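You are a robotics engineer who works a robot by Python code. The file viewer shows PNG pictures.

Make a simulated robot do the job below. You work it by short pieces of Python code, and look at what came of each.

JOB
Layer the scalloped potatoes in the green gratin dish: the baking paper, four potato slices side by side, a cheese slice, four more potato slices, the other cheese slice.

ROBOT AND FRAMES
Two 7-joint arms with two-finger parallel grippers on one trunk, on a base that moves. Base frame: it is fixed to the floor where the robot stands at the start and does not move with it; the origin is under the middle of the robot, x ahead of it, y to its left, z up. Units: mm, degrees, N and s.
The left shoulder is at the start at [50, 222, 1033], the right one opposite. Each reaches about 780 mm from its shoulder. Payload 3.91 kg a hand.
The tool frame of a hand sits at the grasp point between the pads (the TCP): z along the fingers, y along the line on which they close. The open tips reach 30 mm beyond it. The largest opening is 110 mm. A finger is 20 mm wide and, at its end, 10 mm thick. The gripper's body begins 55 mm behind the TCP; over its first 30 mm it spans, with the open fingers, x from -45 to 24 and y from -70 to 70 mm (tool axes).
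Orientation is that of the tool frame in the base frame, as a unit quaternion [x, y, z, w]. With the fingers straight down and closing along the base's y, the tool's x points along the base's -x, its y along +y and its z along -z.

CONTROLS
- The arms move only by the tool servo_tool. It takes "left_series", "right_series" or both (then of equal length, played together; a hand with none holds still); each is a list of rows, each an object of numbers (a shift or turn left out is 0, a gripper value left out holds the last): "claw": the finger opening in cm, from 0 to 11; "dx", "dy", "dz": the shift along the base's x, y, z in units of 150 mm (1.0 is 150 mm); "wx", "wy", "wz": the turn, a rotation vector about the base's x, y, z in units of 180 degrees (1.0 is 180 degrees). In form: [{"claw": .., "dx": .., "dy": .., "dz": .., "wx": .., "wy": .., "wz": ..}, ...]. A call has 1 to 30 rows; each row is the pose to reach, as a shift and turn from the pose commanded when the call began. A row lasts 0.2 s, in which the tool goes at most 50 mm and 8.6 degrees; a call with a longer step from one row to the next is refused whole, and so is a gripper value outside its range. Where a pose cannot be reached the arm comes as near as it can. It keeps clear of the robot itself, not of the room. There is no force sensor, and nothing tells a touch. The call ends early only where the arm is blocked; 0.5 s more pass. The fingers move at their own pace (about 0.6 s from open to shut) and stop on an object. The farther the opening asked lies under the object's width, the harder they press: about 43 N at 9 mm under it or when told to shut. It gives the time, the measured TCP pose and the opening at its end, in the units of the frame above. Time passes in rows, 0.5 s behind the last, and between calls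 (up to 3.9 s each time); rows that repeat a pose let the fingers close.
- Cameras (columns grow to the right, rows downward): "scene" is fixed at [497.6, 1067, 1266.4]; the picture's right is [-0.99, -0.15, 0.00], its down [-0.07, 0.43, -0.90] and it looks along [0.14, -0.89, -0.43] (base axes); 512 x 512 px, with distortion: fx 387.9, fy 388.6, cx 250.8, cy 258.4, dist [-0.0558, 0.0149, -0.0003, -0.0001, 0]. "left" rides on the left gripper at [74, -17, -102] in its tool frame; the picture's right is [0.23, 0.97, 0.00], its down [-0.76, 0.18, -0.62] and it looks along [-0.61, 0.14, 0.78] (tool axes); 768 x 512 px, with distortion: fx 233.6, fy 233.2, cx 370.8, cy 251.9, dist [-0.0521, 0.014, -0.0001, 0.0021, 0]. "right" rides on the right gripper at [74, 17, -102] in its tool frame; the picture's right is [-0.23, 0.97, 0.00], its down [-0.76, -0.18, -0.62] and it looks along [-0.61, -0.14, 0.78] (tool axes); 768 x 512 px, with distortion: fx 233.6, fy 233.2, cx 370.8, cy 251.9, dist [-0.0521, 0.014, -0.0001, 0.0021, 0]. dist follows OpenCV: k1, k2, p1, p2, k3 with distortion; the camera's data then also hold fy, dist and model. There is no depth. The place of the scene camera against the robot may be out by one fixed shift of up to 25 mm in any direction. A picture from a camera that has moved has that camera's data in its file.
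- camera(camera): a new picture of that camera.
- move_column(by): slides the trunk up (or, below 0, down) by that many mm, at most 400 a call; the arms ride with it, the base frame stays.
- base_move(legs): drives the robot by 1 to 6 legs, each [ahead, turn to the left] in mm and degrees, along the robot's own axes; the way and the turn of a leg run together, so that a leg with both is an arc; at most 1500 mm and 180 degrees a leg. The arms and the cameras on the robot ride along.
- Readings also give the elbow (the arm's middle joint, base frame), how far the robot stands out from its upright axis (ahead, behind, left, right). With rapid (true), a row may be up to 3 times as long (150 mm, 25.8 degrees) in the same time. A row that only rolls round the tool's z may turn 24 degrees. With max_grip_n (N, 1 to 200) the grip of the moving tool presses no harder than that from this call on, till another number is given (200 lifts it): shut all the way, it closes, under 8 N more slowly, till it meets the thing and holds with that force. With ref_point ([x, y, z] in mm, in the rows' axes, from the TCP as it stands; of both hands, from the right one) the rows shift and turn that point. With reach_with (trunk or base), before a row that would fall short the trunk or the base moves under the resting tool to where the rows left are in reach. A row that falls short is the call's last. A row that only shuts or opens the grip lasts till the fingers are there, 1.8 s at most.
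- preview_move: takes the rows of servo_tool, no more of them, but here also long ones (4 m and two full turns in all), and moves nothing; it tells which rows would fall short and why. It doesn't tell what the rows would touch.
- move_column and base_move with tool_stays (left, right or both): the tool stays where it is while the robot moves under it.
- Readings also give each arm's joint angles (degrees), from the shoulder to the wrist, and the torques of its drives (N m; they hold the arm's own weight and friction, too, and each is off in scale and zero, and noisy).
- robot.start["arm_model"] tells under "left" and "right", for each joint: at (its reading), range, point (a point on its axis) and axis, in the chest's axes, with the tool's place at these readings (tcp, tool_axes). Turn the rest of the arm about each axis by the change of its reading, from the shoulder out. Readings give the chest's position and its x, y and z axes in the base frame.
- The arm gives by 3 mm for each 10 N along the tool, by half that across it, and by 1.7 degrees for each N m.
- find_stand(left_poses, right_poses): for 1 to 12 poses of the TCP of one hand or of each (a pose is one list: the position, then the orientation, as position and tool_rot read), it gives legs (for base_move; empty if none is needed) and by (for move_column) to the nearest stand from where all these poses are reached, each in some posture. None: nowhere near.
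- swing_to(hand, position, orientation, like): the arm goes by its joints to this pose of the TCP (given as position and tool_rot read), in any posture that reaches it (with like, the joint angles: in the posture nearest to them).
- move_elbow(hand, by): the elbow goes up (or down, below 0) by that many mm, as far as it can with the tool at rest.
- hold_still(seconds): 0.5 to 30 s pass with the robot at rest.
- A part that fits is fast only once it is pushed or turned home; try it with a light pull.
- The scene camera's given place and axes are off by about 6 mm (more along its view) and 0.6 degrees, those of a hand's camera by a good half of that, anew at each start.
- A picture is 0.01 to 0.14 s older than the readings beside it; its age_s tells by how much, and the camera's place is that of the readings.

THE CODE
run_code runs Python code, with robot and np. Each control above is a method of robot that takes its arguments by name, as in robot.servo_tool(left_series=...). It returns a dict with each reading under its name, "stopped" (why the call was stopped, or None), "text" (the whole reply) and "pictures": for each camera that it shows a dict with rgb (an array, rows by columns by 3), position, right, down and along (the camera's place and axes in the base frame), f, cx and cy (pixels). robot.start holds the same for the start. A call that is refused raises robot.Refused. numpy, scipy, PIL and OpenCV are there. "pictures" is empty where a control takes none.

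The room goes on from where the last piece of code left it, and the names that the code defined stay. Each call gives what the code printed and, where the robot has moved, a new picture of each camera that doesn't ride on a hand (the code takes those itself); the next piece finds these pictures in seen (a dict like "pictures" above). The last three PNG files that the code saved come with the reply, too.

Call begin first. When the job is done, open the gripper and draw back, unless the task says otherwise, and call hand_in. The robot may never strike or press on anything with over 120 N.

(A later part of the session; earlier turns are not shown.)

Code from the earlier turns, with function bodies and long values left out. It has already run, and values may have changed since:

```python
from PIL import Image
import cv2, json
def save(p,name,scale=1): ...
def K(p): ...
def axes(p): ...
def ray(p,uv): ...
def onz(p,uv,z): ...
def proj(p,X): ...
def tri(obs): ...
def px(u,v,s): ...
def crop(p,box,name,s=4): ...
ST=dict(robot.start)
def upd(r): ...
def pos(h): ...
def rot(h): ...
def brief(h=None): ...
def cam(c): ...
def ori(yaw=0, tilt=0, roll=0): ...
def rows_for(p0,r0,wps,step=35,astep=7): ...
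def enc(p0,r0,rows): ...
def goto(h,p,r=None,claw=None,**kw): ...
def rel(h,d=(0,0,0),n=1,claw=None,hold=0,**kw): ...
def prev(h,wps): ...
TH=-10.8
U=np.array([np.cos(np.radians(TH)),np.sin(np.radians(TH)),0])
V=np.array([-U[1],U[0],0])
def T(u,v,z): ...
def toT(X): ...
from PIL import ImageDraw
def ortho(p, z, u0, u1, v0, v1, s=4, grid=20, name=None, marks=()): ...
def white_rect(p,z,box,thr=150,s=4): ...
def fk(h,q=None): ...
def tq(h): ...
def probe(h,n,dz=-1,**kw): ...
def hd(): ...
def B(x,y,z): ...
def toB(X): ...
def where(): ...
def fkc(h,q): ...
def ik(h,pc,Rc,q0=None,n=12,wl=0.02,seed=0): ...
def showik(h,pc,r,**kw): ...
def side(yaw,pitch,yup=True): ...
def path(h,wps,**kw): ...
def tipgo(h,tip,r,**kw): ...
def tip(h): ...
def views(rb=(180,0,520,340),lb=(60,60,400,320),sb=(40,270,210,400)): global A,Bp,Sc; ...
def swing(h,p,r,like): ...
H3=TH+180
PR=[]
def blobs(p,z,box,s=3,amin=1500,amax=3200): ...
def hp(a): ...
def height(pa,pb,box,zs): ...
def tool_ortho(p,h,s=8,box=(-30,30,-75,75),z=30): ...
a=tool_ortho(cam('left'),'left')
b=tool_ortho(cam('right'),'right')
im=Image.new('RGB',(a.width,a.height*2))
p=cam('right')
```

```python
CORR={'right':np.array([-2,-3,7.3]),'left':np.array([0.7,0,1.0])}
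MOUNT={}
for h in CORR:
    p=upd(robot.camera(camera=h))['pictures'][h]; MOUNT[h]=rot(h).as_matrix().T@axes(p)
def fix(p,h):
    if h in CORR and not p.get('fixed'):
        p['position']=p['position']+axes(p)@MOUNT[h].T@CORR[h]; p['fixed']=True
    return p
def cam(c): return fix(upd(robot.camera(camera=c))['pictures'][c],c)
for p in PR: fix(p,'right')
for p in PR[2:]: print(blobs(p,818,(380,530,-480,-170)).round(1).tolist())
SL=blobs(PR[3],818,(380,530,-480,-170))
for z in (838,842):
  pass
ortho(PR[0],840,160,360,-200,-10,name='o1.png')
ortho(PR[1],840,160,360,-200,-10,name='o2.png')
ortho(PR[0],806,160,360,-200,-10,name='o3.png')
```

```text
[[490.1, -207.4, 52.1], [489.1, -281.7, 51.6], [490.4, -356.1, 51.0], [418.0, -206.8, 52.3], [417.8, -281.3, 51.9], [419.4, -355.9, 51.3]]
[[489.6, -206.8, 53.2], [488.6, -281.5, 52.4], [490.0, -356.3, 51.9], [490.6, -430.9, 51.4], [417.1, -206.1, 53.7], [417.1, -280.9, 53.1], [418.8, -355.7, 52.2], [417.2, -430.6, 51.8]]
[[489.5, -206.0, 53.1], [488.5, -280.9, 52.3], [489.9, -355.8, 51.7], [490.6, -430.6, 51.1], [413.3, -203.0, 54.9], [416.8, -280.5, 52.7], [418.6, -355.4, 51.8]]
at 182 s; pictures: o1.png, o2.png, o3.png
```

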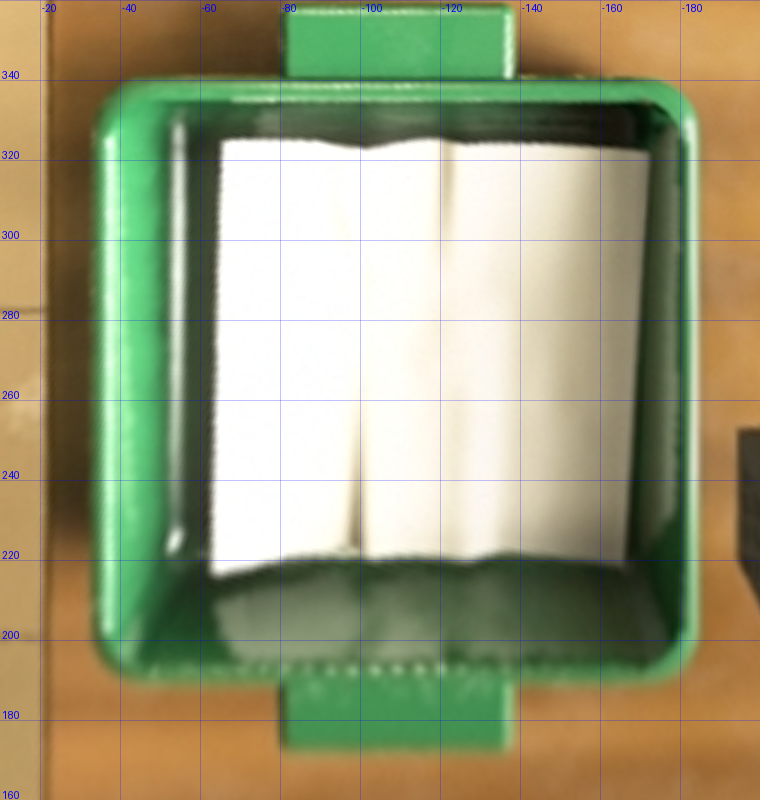

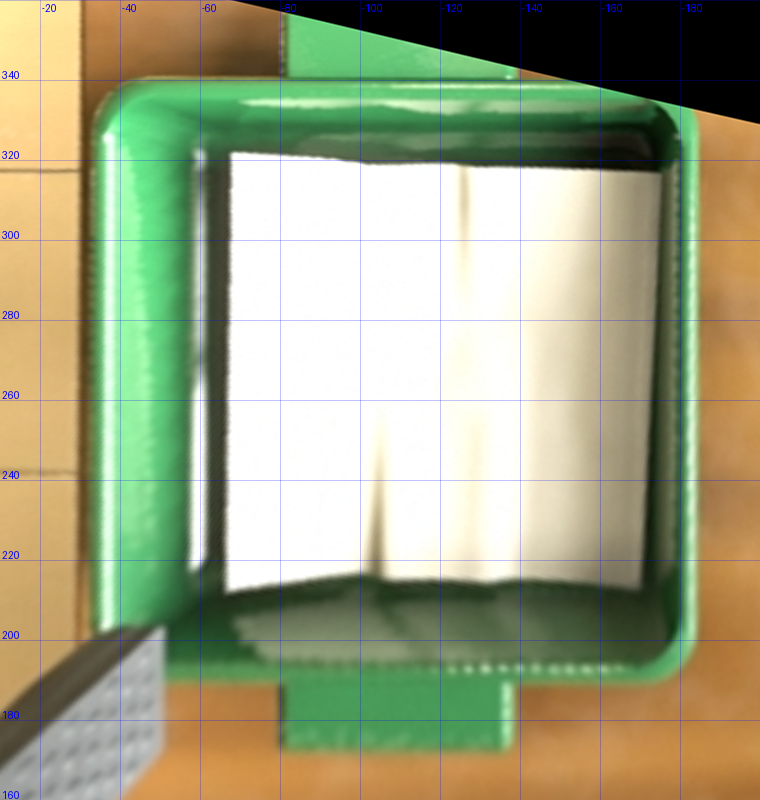

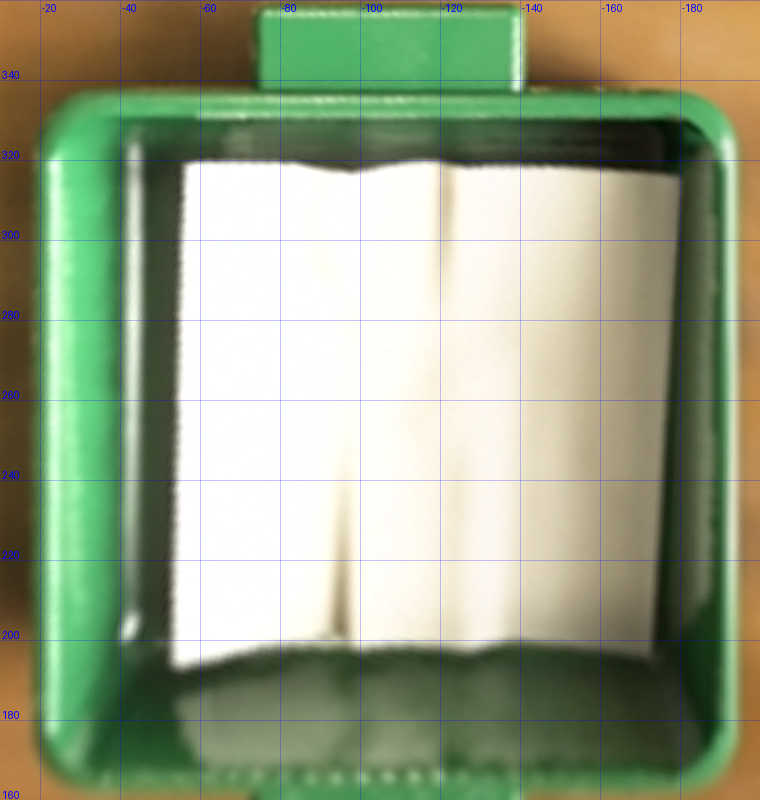

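```python
def touch(h,zmin,dz=1.5,lag=2.6,verbose=True):
    # step down until the measured height no longer follows
    z0=pos(h)[2];c=0;hist=[]
    while z0-c>zmin:
        rel(h,(0,0,-dz));c+=dz
        hist.append(round(pos(h)[2],1))
        if len(hist)>=3 and hist[-3]-hist[-1]<0.7 and pos(h)[2]-(z0-c)>lag: break
    if verbose: print('touch',hist,'cmd',round(z0-c,1))
    return pos(h)[2],pos(h)[2]-(z0-c)
goto('right',T(261,-113,930),ori(H3),claw=64)
goto('right',T(261,-113,860),ori(H3),step=20)
goto('right',T(261,-113,843),ori(H3),step=6); print(toT(pos('right')))
zc,lag=touch('right',828)
A=cam('right'); ortho(A,zc-30,180,350,-195,-25,s=5,name='o1.png'); print(toT(pos('right')))
```

```text
[ 260.7 -112.4  840.8]
touch [np.float64(841.6), np.float64(839.4), np.float64(838.6), np.float64(837.2), np.float64(837.1), np.float64(837.1)] cmd 831.8
[ 260.7 -113.7  837.1]
at 190 s; pictures: scene, o1.png
```

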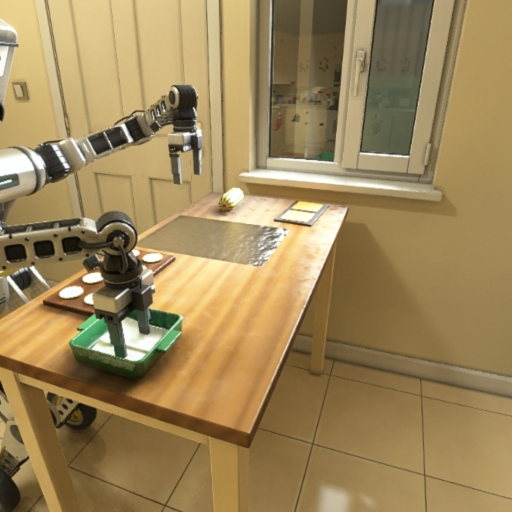

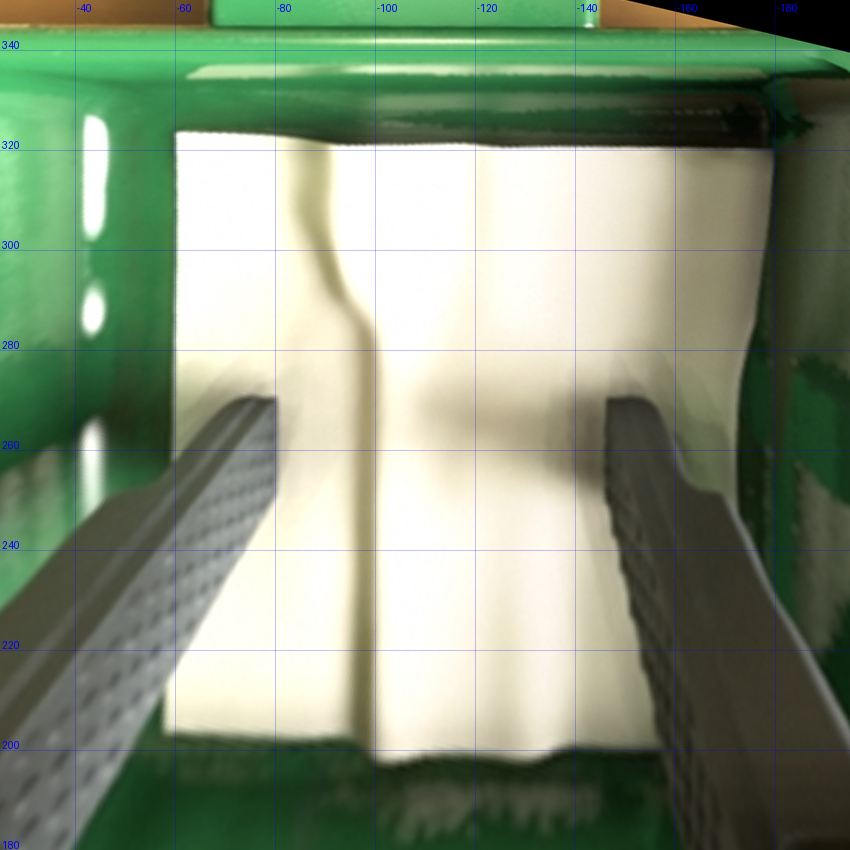

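```python
rel('right',(0,0,1.5))
rel('right',4*V+3.5*U,n=3,claw=71,hold=1)
A=cam('right'); ortho(A,807,180,350,-195,-25,s=5,name='o1.png'); print(toT(pos('right')))
rel('right',(0,0,40),n=4)
goto('right',T(261,-113,930),ori(H3),claw=110)
A=cam('right'); ortho(A,807,180,350,-195,-25,s=5,name='o2.png')
```

```text
[ 264.3 -108.9  837.3]
at 194 s; pictures: scene, o1.png, o2.png
```

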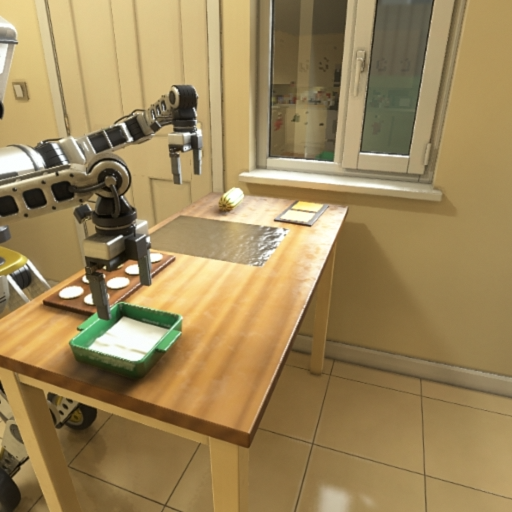

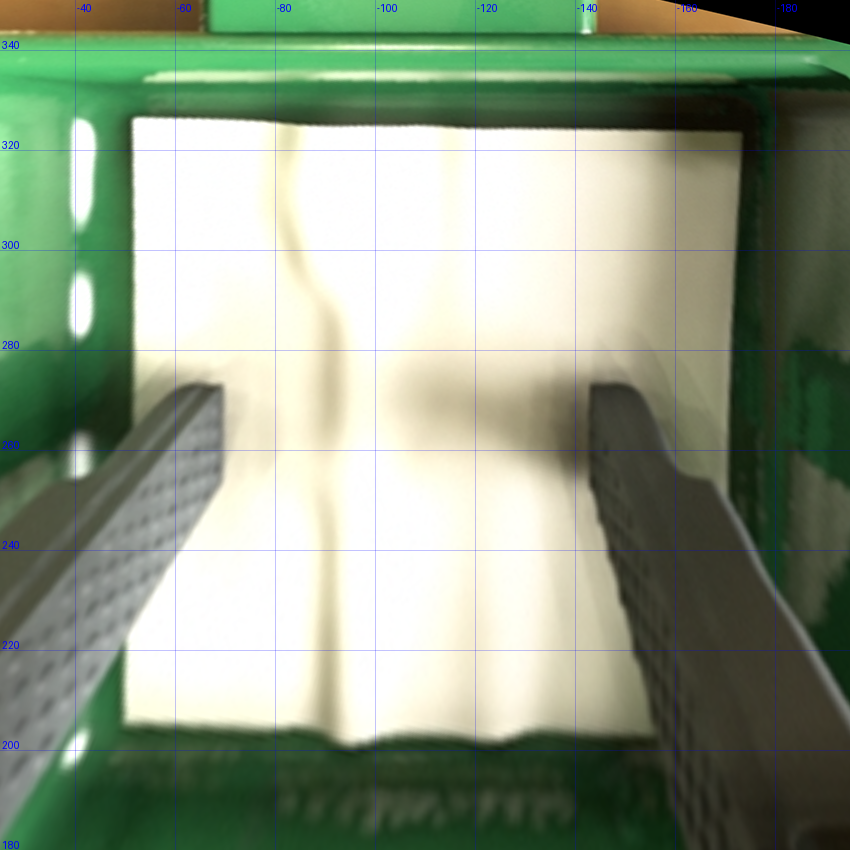

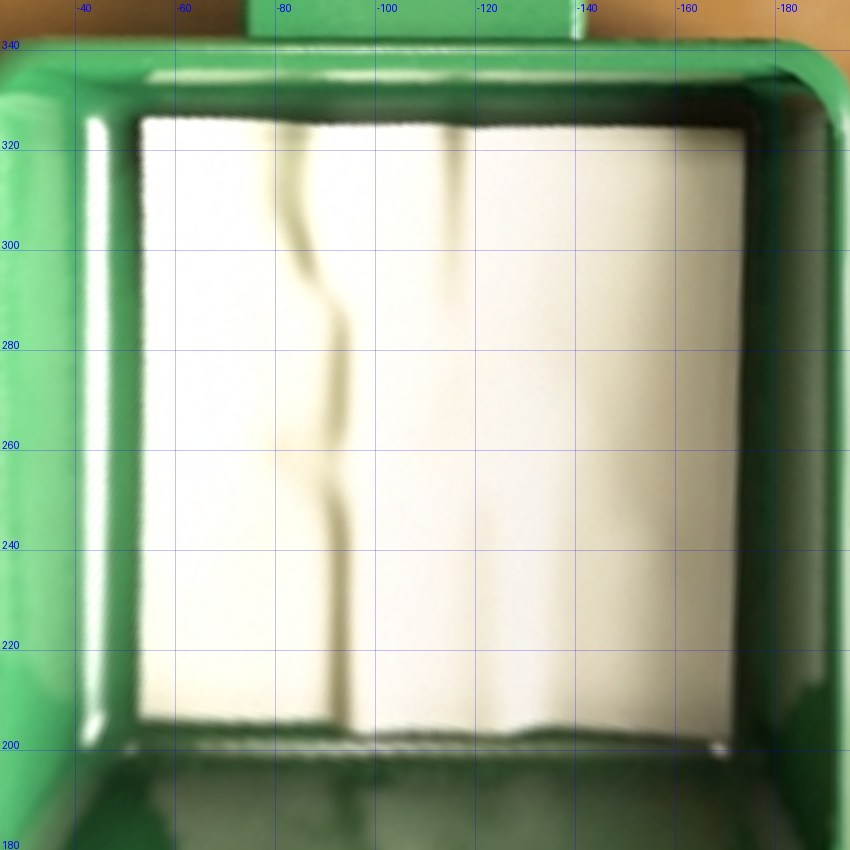

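```python
def find_slice(p,c,z=818,rad=36):
    b=blobs(p,z,(c[0]-rad,c[0]+rad,c[1]-rad,c[1]+rad),s=5,amin=1500,amax=2700)
    return b[0] if len(b) else None
YW=H3+45
c=np.array([489.7,-206.8])
goto('right',T(*c,930),ori(YW),claw=68)
goto('right',T(*c,885),ori(YW),step=20)
A=cam('right'); print(find_slice(A,c), toT(pos('right')))
goto('right',T(*c,852),ori(YW),step=8); print(toT(pos('right')))
zc,lag=touch('right',838,dz=1.5,lag=2.0)
A=cam('right'); crop(A,(230,60,530,330),'r.png',4); brief('right'); print(toT(pos('right')))
ortho(A,zc-30+4,440,540,-257,-157,s=8,grid=10,name='o1.png')
```

```text
[ 488.3 -209.3   52.3] [ 488.8 -206.5  885.3]
[ 490.3 -205.8  852.2]
touch [np.float64(850.5), np.float64(849.9), np.float64(847.7), np.float64(847.9), np.float64(844.8), np.float64(843.6), np.float64(843.6), np.float64(843.6)] cmd 840.2
right [999.1 390.  843.6] w 67.7 z [-0.002, -0.001, -1.0] y [0.566, -0.825, -0.001] q [87.5, 27.0, -88.6, 120.5, 88.2, -91.3, 47.7] el [1059.5, 672.1, 1027.3]
base [1308.8, 272.7, 168.5] chest [1309.7, 275.7, 1039.9] stopped None t 202.5
[ 490.5 -206.7  843.6]
at 203 s; pictures: scene, r.png, o1.png
```

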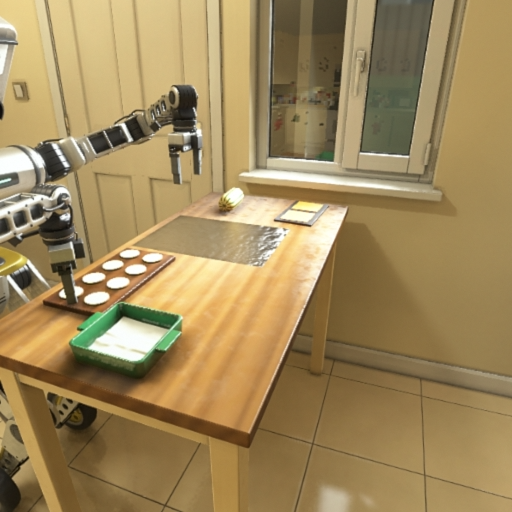

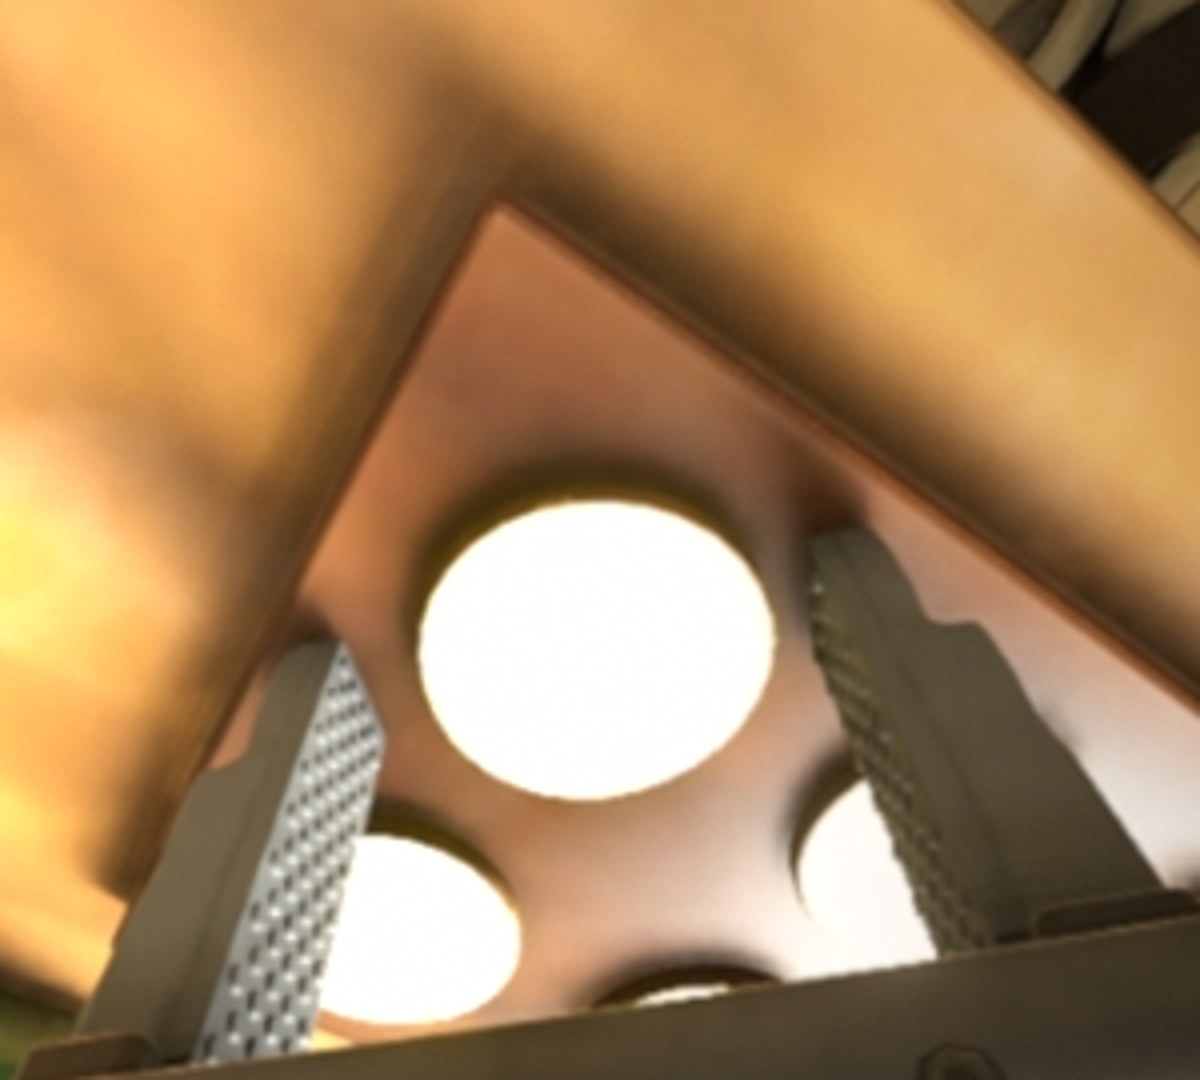

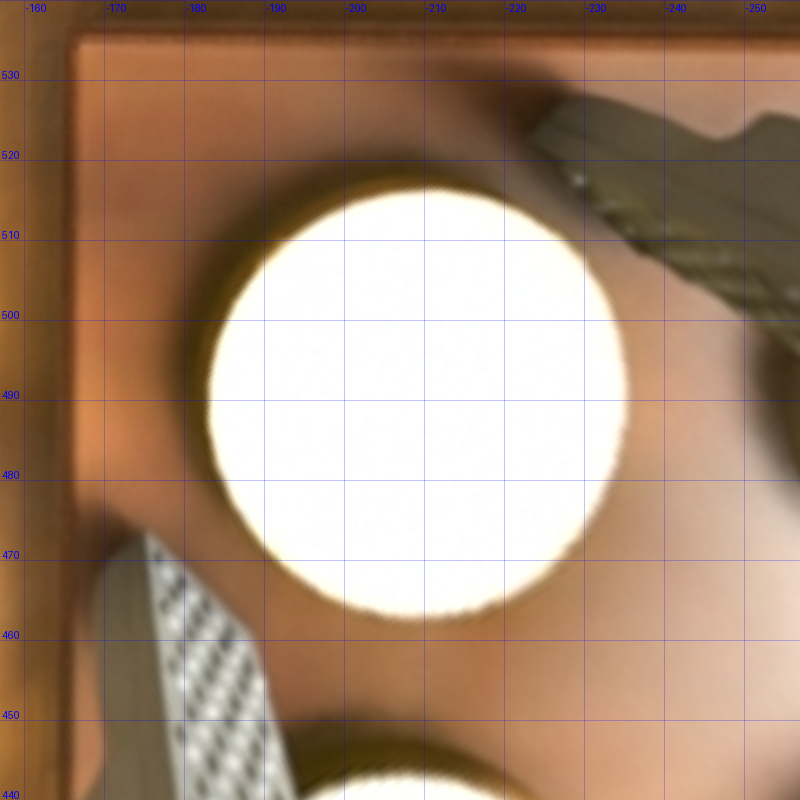

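```python
rel('right',np.array([0,0,2.2])-1.5*V); print(toT(pos('right')))
rel('right',claw=46,hold=2,max_grip_n=7); print(ST['right_width'],toT(pos('right')))
rel('right',(0,0,20),n=4,hold=1); print(ST['right_width'],toT(pos('right')))
A=cam('right'); crop(A,(230,60,530,330),'r.png',4)
```

```text
[ 490.2 -207.   844.3]
49.1 [ 490.7 -207.8  844.2]
49.2 [ 490.9 -207.4  862.8]
at 206 s; pictures: scene, r.png
```

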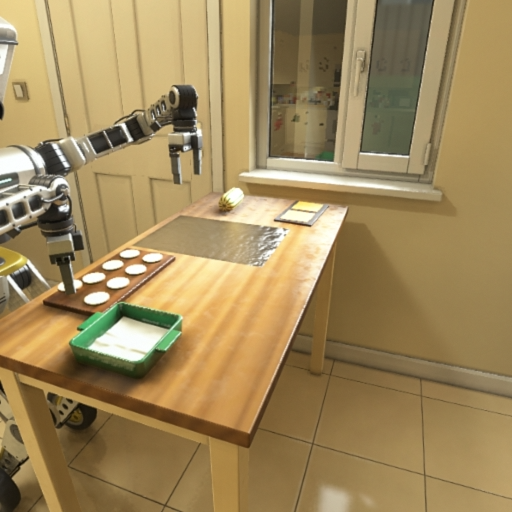

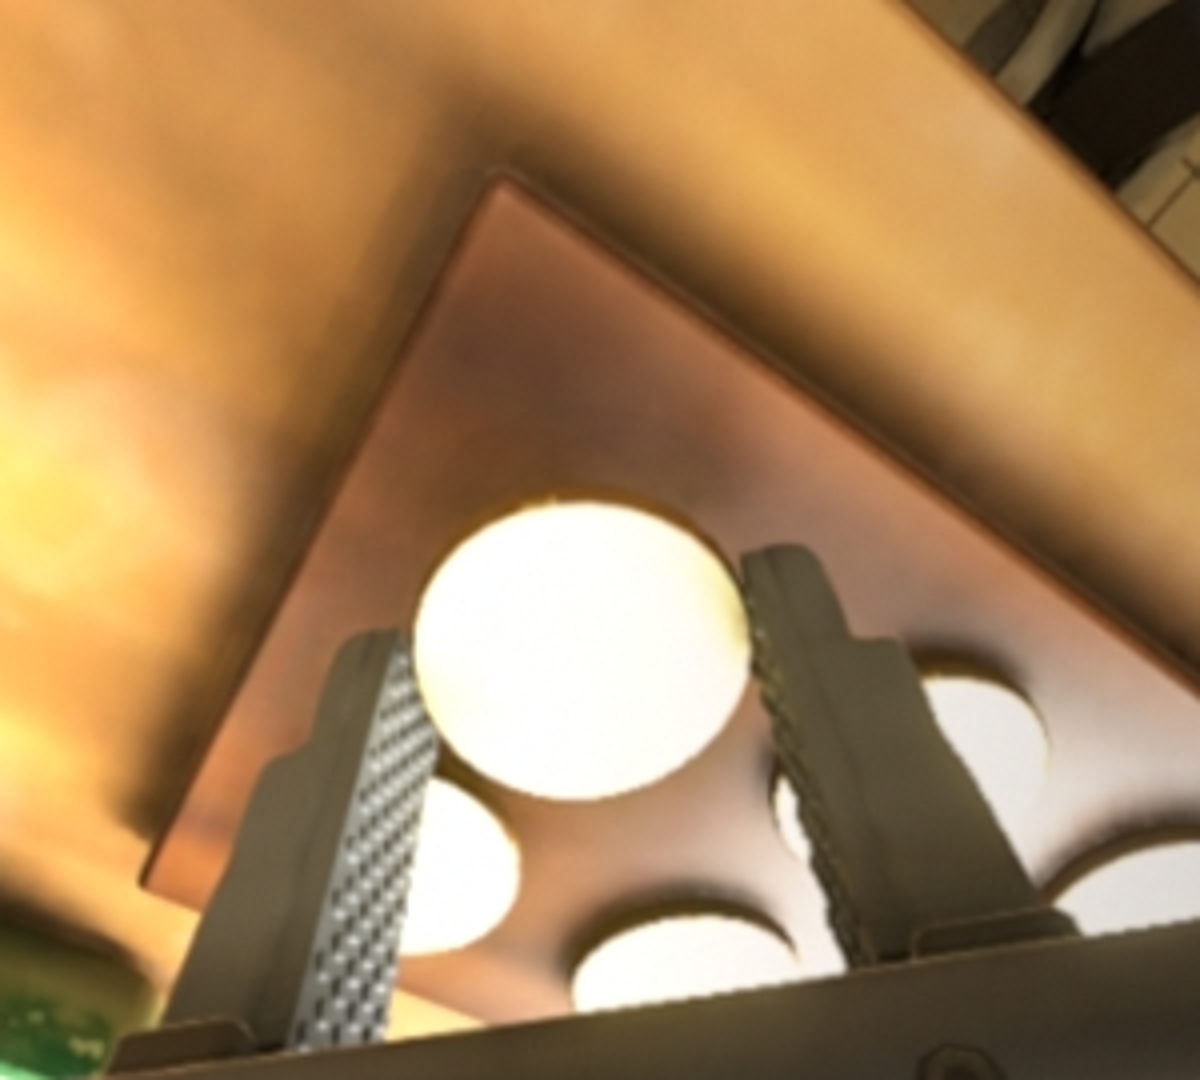

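```python
DC=np.array([265,-109.])
def carry_in(h,t,yaw,ztop=895,zlow=845,tilt=0):
    p=toT(pos(h))
    path(h,[(T(p[0],p[1],ztop),None)],step=15)
    path(h,[(T(*t,ztop),ori(yaw,tilt))],step=25)
    goto(h,T(*t,zlow+20),ori(yaw,tilt),step=12)
    goto(h,T(*t,zlow),ori(yaw,tilt),step=6); print('at',toT(pos(h)),ST[h+'_width'])
t=DC+np.array([-28.5,-28.5])+1.2
carry_in('right',t,YW)
A=cam('right'); crop(A,(200,0,560,330),'r.png',3)
```

```text
at [ 236.1 -136.5  845. ] 49.2
at 212 s; pictures: scene, r.png
```

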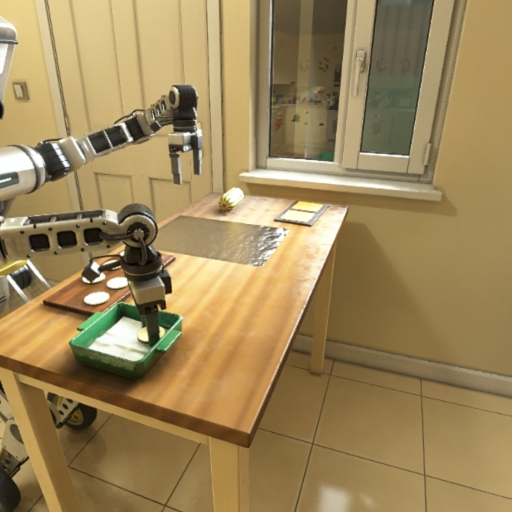

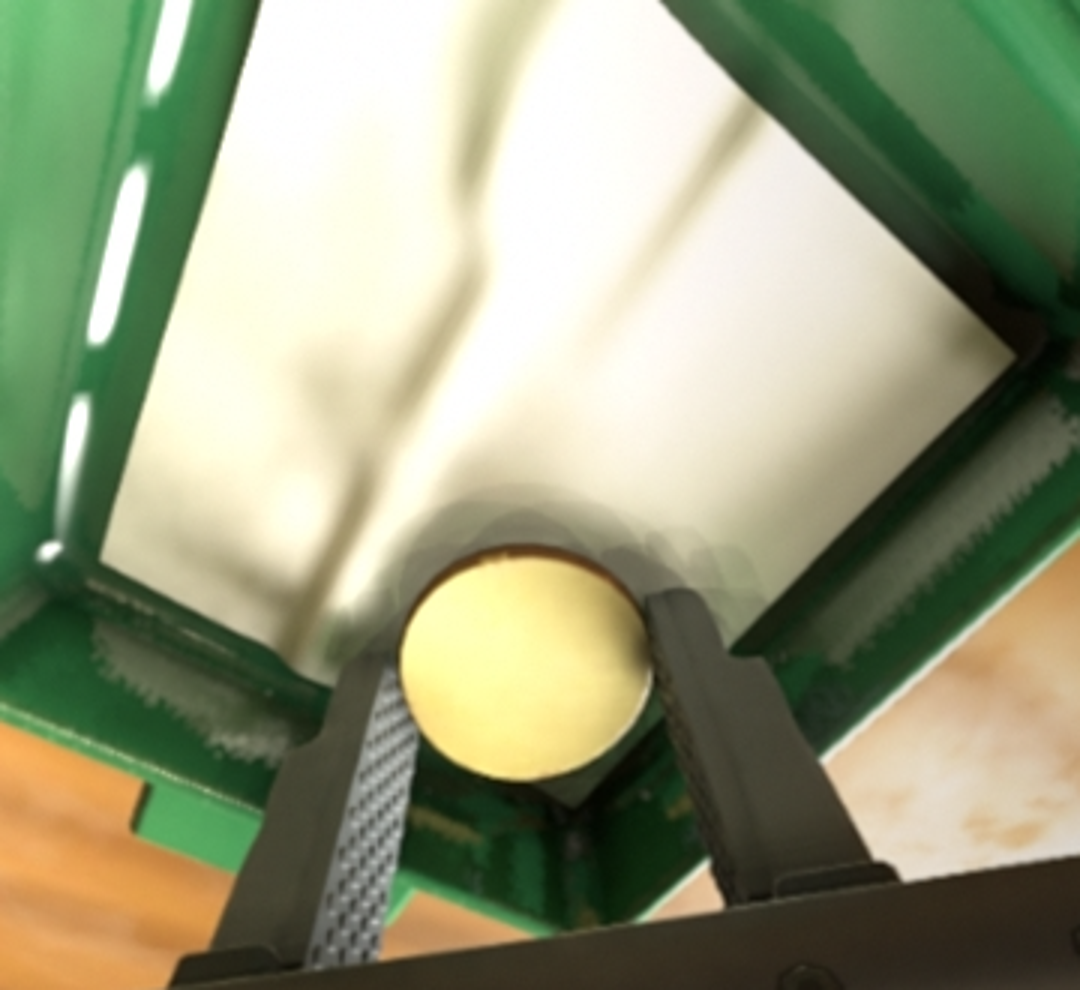

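```python
def set_down(h,zt,open_to=56.5):
    rel(h,(0,0,zt-pos(h)[2]),n=3,hold=1); print('down',toT(pos(h)),ST[h+'_width'])
    rel(h,claw=open_to,hold=2); print('open',toT(pos(h)),ST[h+'_width'])
    rel(h,(0,0,12),n=3); rel(h,(0,0,45),n=3)
set_down('right',838.5)
def look_dish(h='right',yaw=None,name='o1.png',z=811):
    goto(h,T(255,-109,930),ori(H3 if yaw is None else yaw),claw=110)
    A=cam(h); ortho(A,z,180,350,-195,-25,s=5,name=name); return A
A=look_dish()
```

```text
down [ 236.1 -137.8  840.3] 49.2
open [ 236.  -137.6  840.2] 56.5
at 218 s; pictures: scene, o1.png
```

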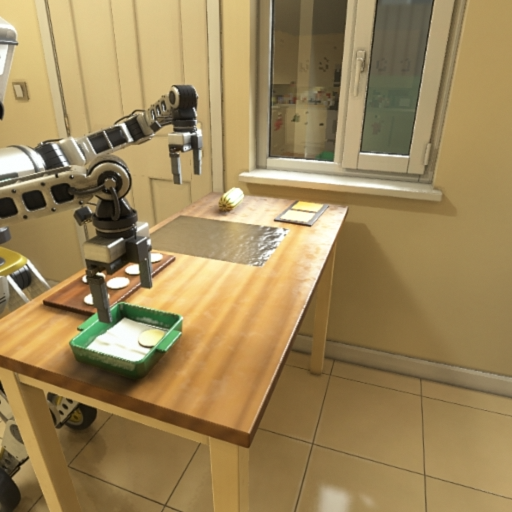

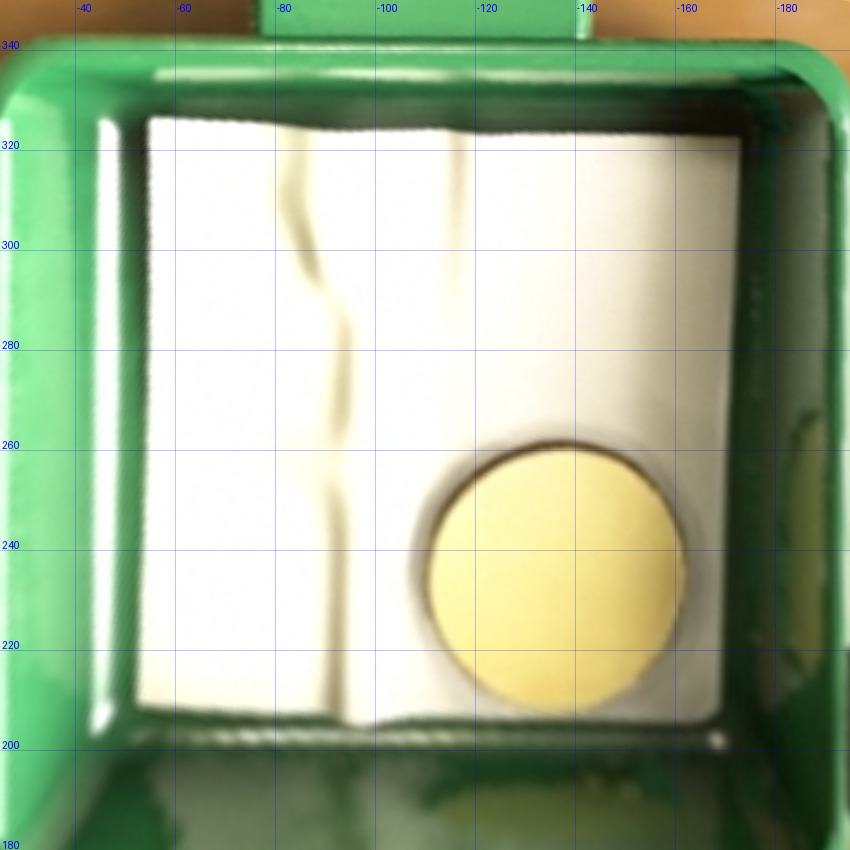

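```python
def pick_slice(h,c,yaw,zb=843.6,tilt=0):
    c=np.array(c,float)
    goto(h,T(*c,925),ori(yaw,tilt),claw=68)
    goto(h,T(*c,880),ori(yaw,tilt),step=20)
    A=cam(h); f=find_slice(A,c); print('seen',f)
    if f is not None and np.linalg.norm(f[:2]-c)<8: c=f[:2]
    goto(h,T(*c,852),ori(yaw,tilt),step=8)
    e=T(*c,zb-1.5)-pos(h); rel(h,e,n=3,hold=1); print('low',toT(pos(h)))
    k=0
    while pos(h)[2]>zb+0.9 and k<3: rel(h,(0,0,-1.2)); k+=1; print('low',toT(pos(h)))
    rel(h,claw=46,hold=2,max_grip_n=7); w=ST[h+'_width']
    rel(h,(0,0,20),n=4,hold=1); print('width',w,ST[h+'_width'],toT(pos(h)))
    A=cam(h); crop(A,(230,60,530,330),'p.png',2)
    assert ST[h+'_width']>47.5
pick_slice('right',(488.7,-282.5),YW)
carry_in('right',DC+np.array([28.5,28])+0.5,YW,zlow=847)
A=cam('right'); crop(A,(200,0,560,330),'r.png',3)
```

```text
seen None
low [ 488.9 -283.   844.5]
width 45.4 45.9 [ 489.4 -282.2  862.4]
Traceback (most recent call last):
  File "code50", line 16, in <module>
    pick_slice('right',(488.7,-282.5),YW)
    ~~~~~~~~~~^^^^^^^^^^^^^^^^^^^^^^^^^^^
  File "code50", line 15, in pick_slice
    assert ST[h+'_width']>47.5
           ^^^^^^^^^^^^^^^^^^^
AssertionError
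at 227 s; pictures: scene, p.png
```

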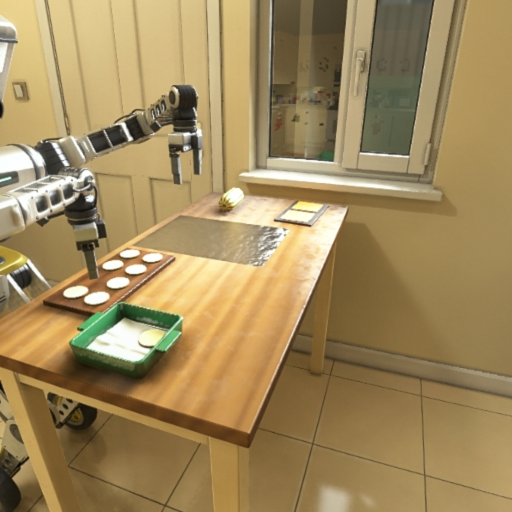

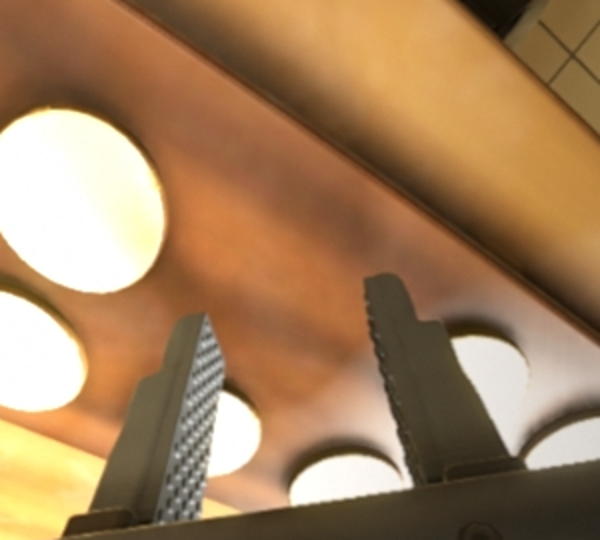

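```python
goto('right',T(489,-282,930),ori(YW),claw=110)
goto('right',T(440,-300,950),ori(H3))
A=cam('right'); ortho(A,818,370,550,-480,-150,s=3,name='o1.png')
print(blobs(A,818,(380,535,-480,-165)))
```

```text
[[ 481.2 -213.7   52.5]
 [ 489.3 -357.8   51.5]
 [ 489.9 -432.3   51.1]
 [ 416.9 -208.2   53. ]
 [ 416.7 -282.7   52.4]
 [ 418.2 -357.4   51.7]
 [ 416.4 -432.3   51.6]]
at 230 s; pictures: scene, o1.png
```

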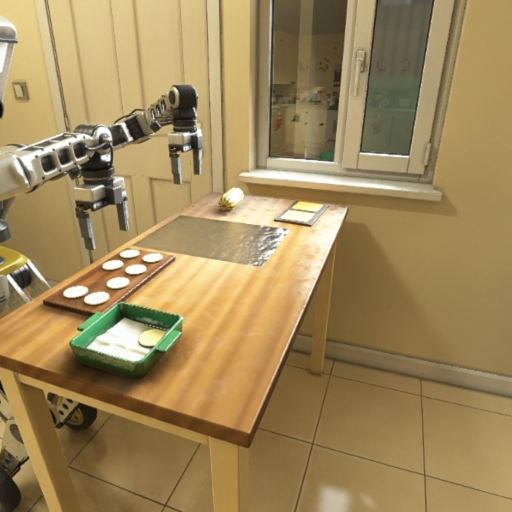

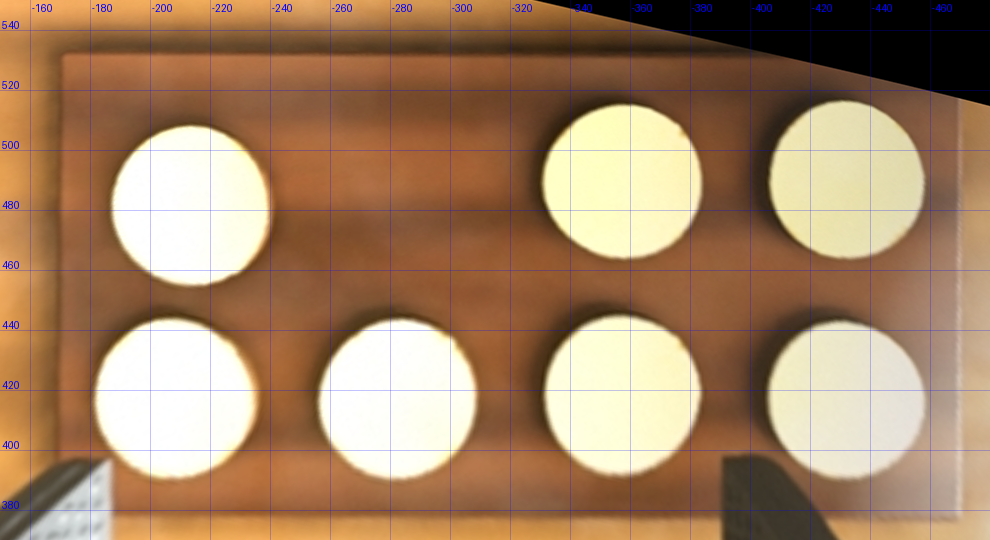

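```python
def approach_slice(h,c,yaw,zb=843.6,tilt=0,op=66):
    c=np.array(c,float)
    goto(h,T(*c,905),ori(yaw,tilt),claw=op)
    goto(h,T(*c,870),ori(yaw,tilt),step=15)
    goto(h,T(*c,zb+7),ori(yaw,tilt),step=7)
    e=T(*c,zb+1)-pos(h); rel(h,e,n=2)
    zc,lag=touch(h,zb-6,dz=1.3,lag=1.8)
    A=cam(h); f=find_slice(A,c,z=818); 
    print('seen',f,'tcp',toT(pos(h)), 'in tool',None if f is None else rot(h).inv().apply(T(f[0],f[1],818)-pos(h)))
    tool_ortho(A,h,s=8,box=(-45,45,-55,55),z=25.7).save('p.png')
    return zc,lag
zc,lag=approach_slice('right',(481.2,-213.7),YW)
```

```text
touch [np.float64(844.8), np.float64(844.6), np.float64(844.5)] cmd 841.3
seen [ 482.3 -214.4   52.3] tcp [ 481.4 -213.4  844.5] in tool [ 0.   1.3 26.5]
at 237 s; pictures: scene, p.png
```

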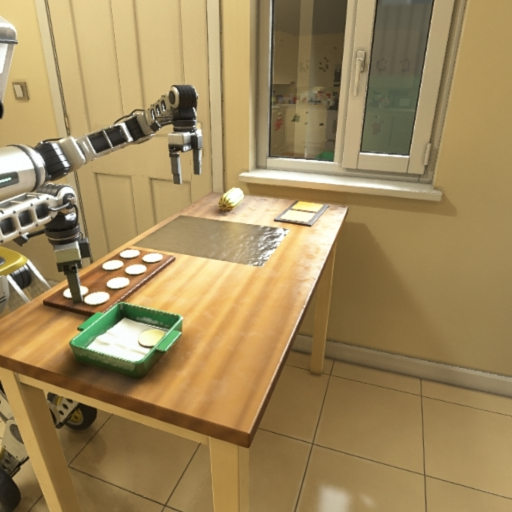

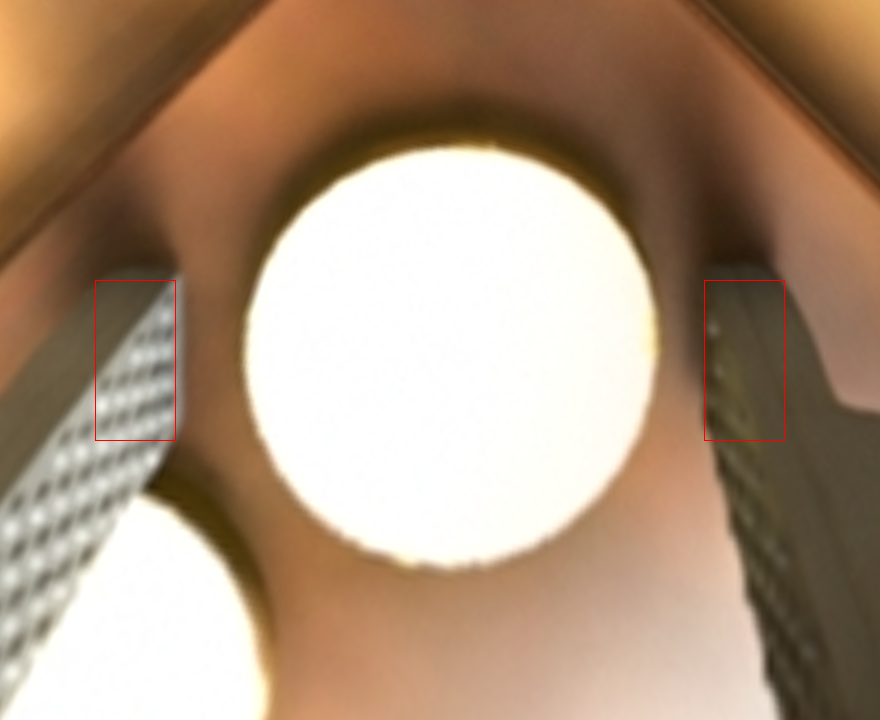

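```python
t0=tq('right'); rel('right',(0,0,-1.3),hold=1); print(toT(pos('right')),tq('right')-t0)
rel('right',(0,0,1.0),claw=56,hold=1,max_grip_n=4); print(toT(pos('right')),ST['right_width'])
rel('right',claw=48,hold=3,max_grip_n=4); print(toT(pos('right')),ST['right_width'])
A=cam('right'); crop(A,(230,60,530,330),'a.png',3)
rel('right',(0,0,15),n=5,hold=1); print(toT(pos('right')),ST['right_width'])
A=cam('right'); crop(A,(230,60,530,330),'p.png',3)
```

```text
[ 481.4 -213.5  844.5] [-0.9 -1.5 -0.5  0.2 -0.2  0.4  0.2]
[ 481.4 -213.7  844.5] 57.0
[ 481.3 -213.7  844.5] 51.4
[ 480.5 -214.1  855. ] 49.0
at 242 s; pictures: scene, a.png, p.png
```

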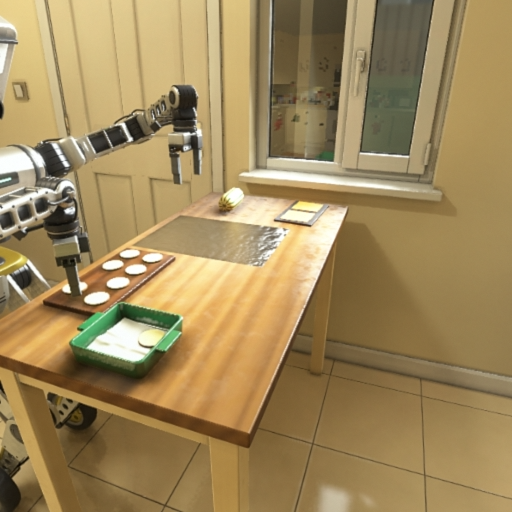

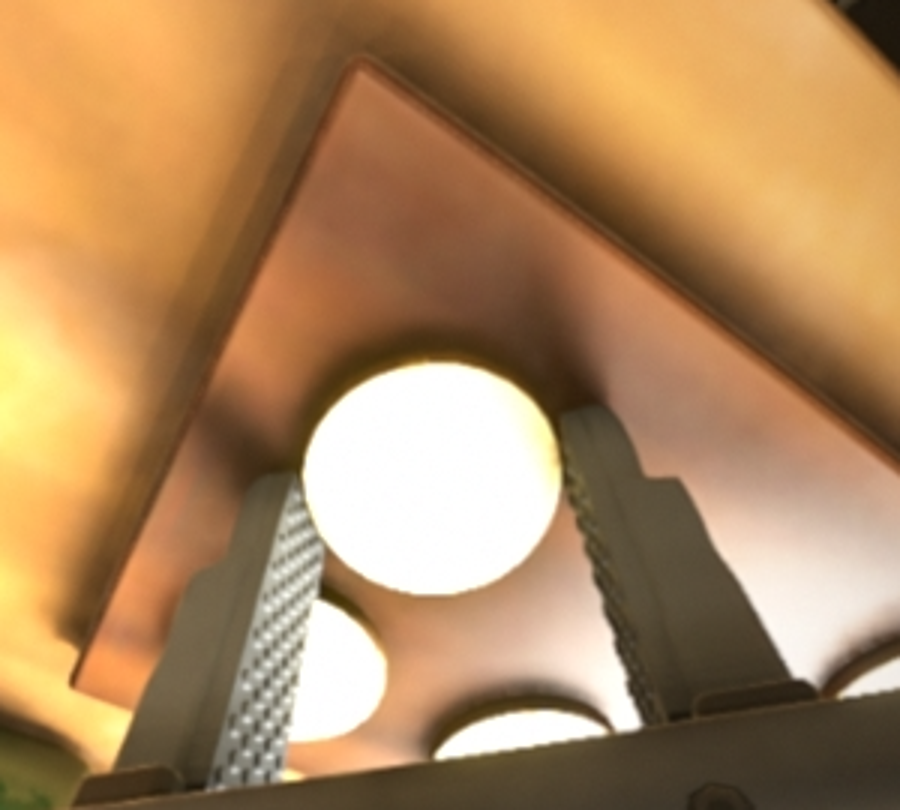

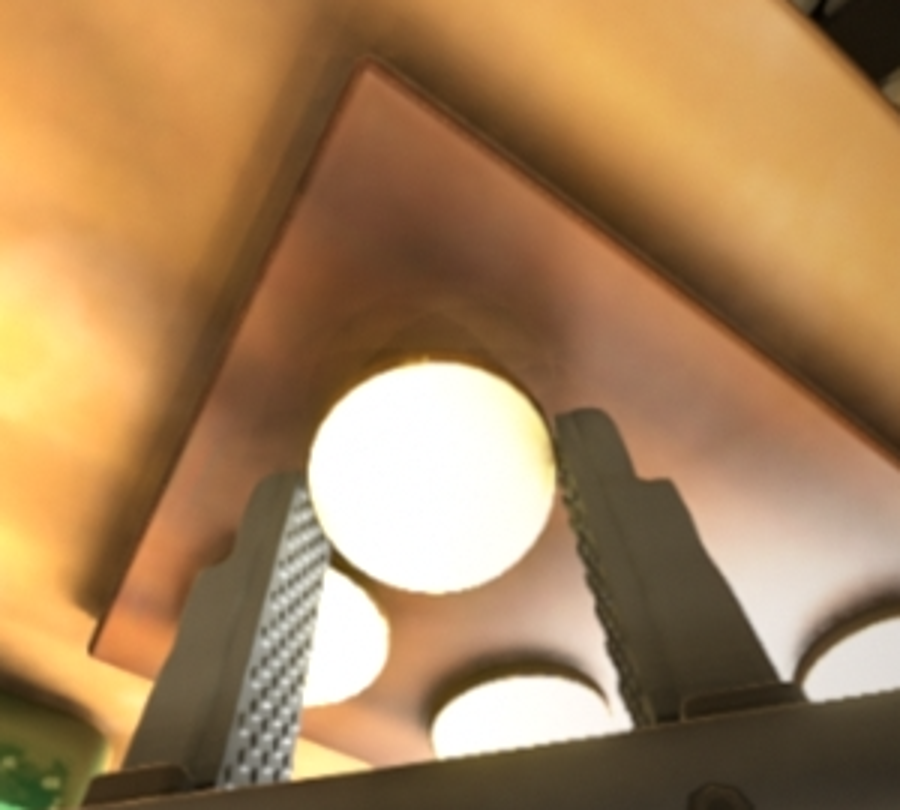

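```python
carry_in('right',DC+np.array([28.5,28]),YW,zlow=847)
A=cam('right'); crop(A,(200,0,560,330),'r.png',3)
assert ST['right_width']>48.3
set_down('right',838.5)
A=look_dish()
```

```text
at [294.8 -80.4 846.3] 49.0
down [295.7 -82.1 839.6] 49.0
open [295.7 -82.1 839.5] 56.3
at 253 s; pictures: scene, r.png, o1.png
```

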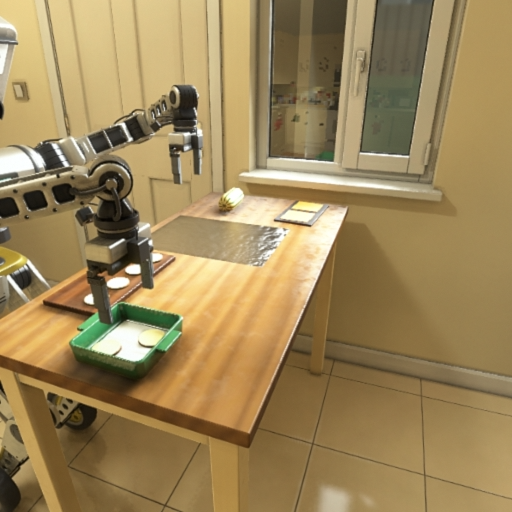

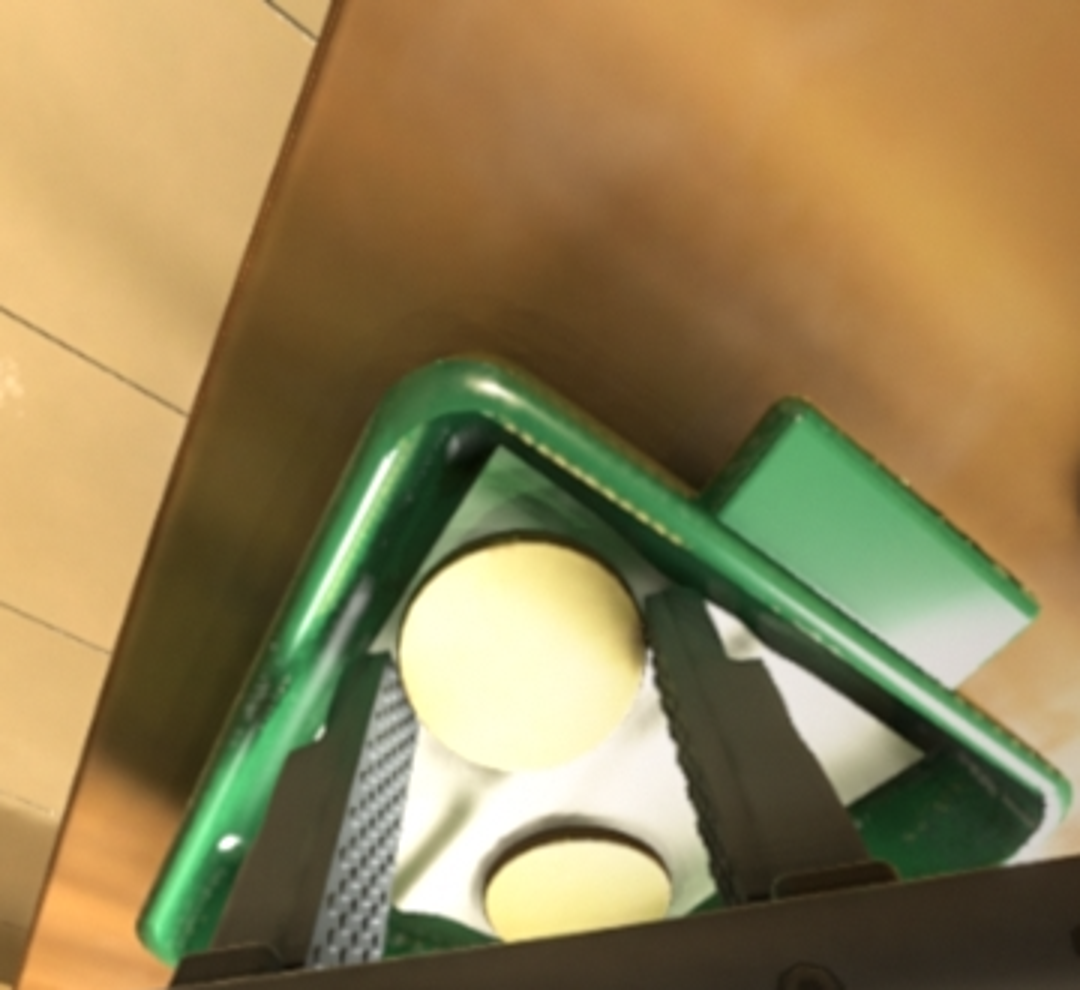

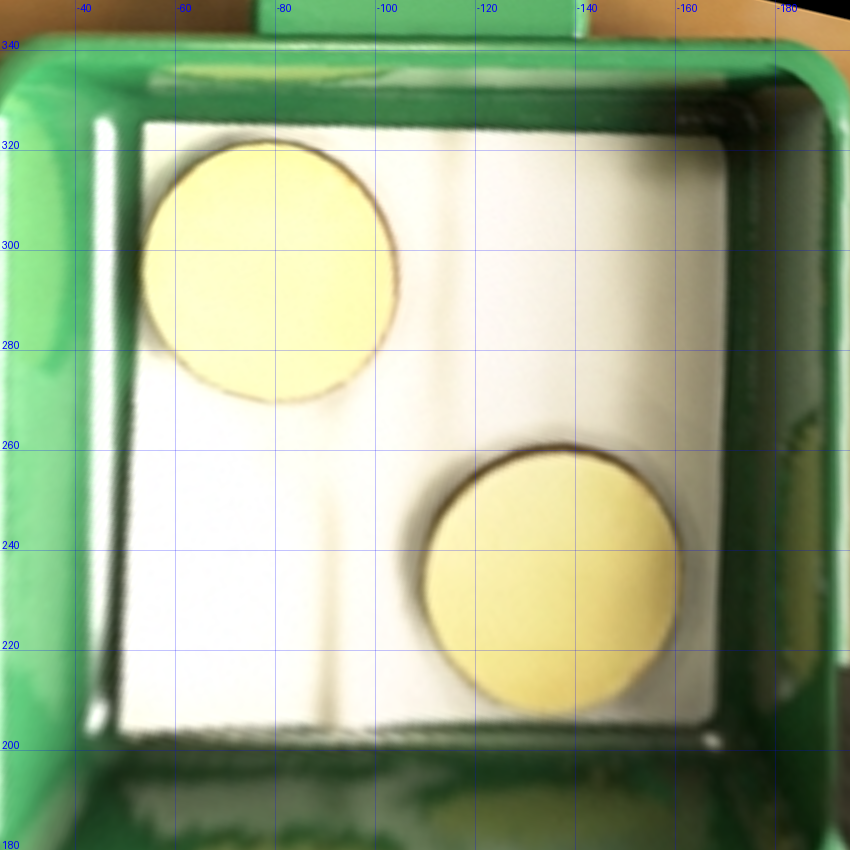

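```python
def grip_slice(h,lag,ask=48.6):
    rel(h,(0,0,max(0,lag-2.6)),claw=56,hold=1,max_grip_n=4)
    rel(h,claw=ask,hold=3,max_grip_n=4); w=ST[h+'_width']
    rel(h,(0,0,16),n=6,hold=1); print('widths',w,ST[h+'_width'],toT(pos(h)))
    A=cam(h); tool_ortho(A,h,s=8,box=(-45,45,-55,55),z=25.7).save('g.png')
zc,lag=approach_slice('right',(489.3,-357.8),YW)
grip_slice('right',lag)
```

```text
touch [np.float64(843.6), np.float64(843.5), np.float64(843.5)] cmd 841.6
seen [ 489.3 -356.9   52.4] tcp [ 489.6 -358.9  843.5] in tool [ 1.3 -1.7 25.5]
widths 50.8 50.6 [ 487.8 -359.8  857.1]
at 264 s; pictures: scene, p.png, g.png
```

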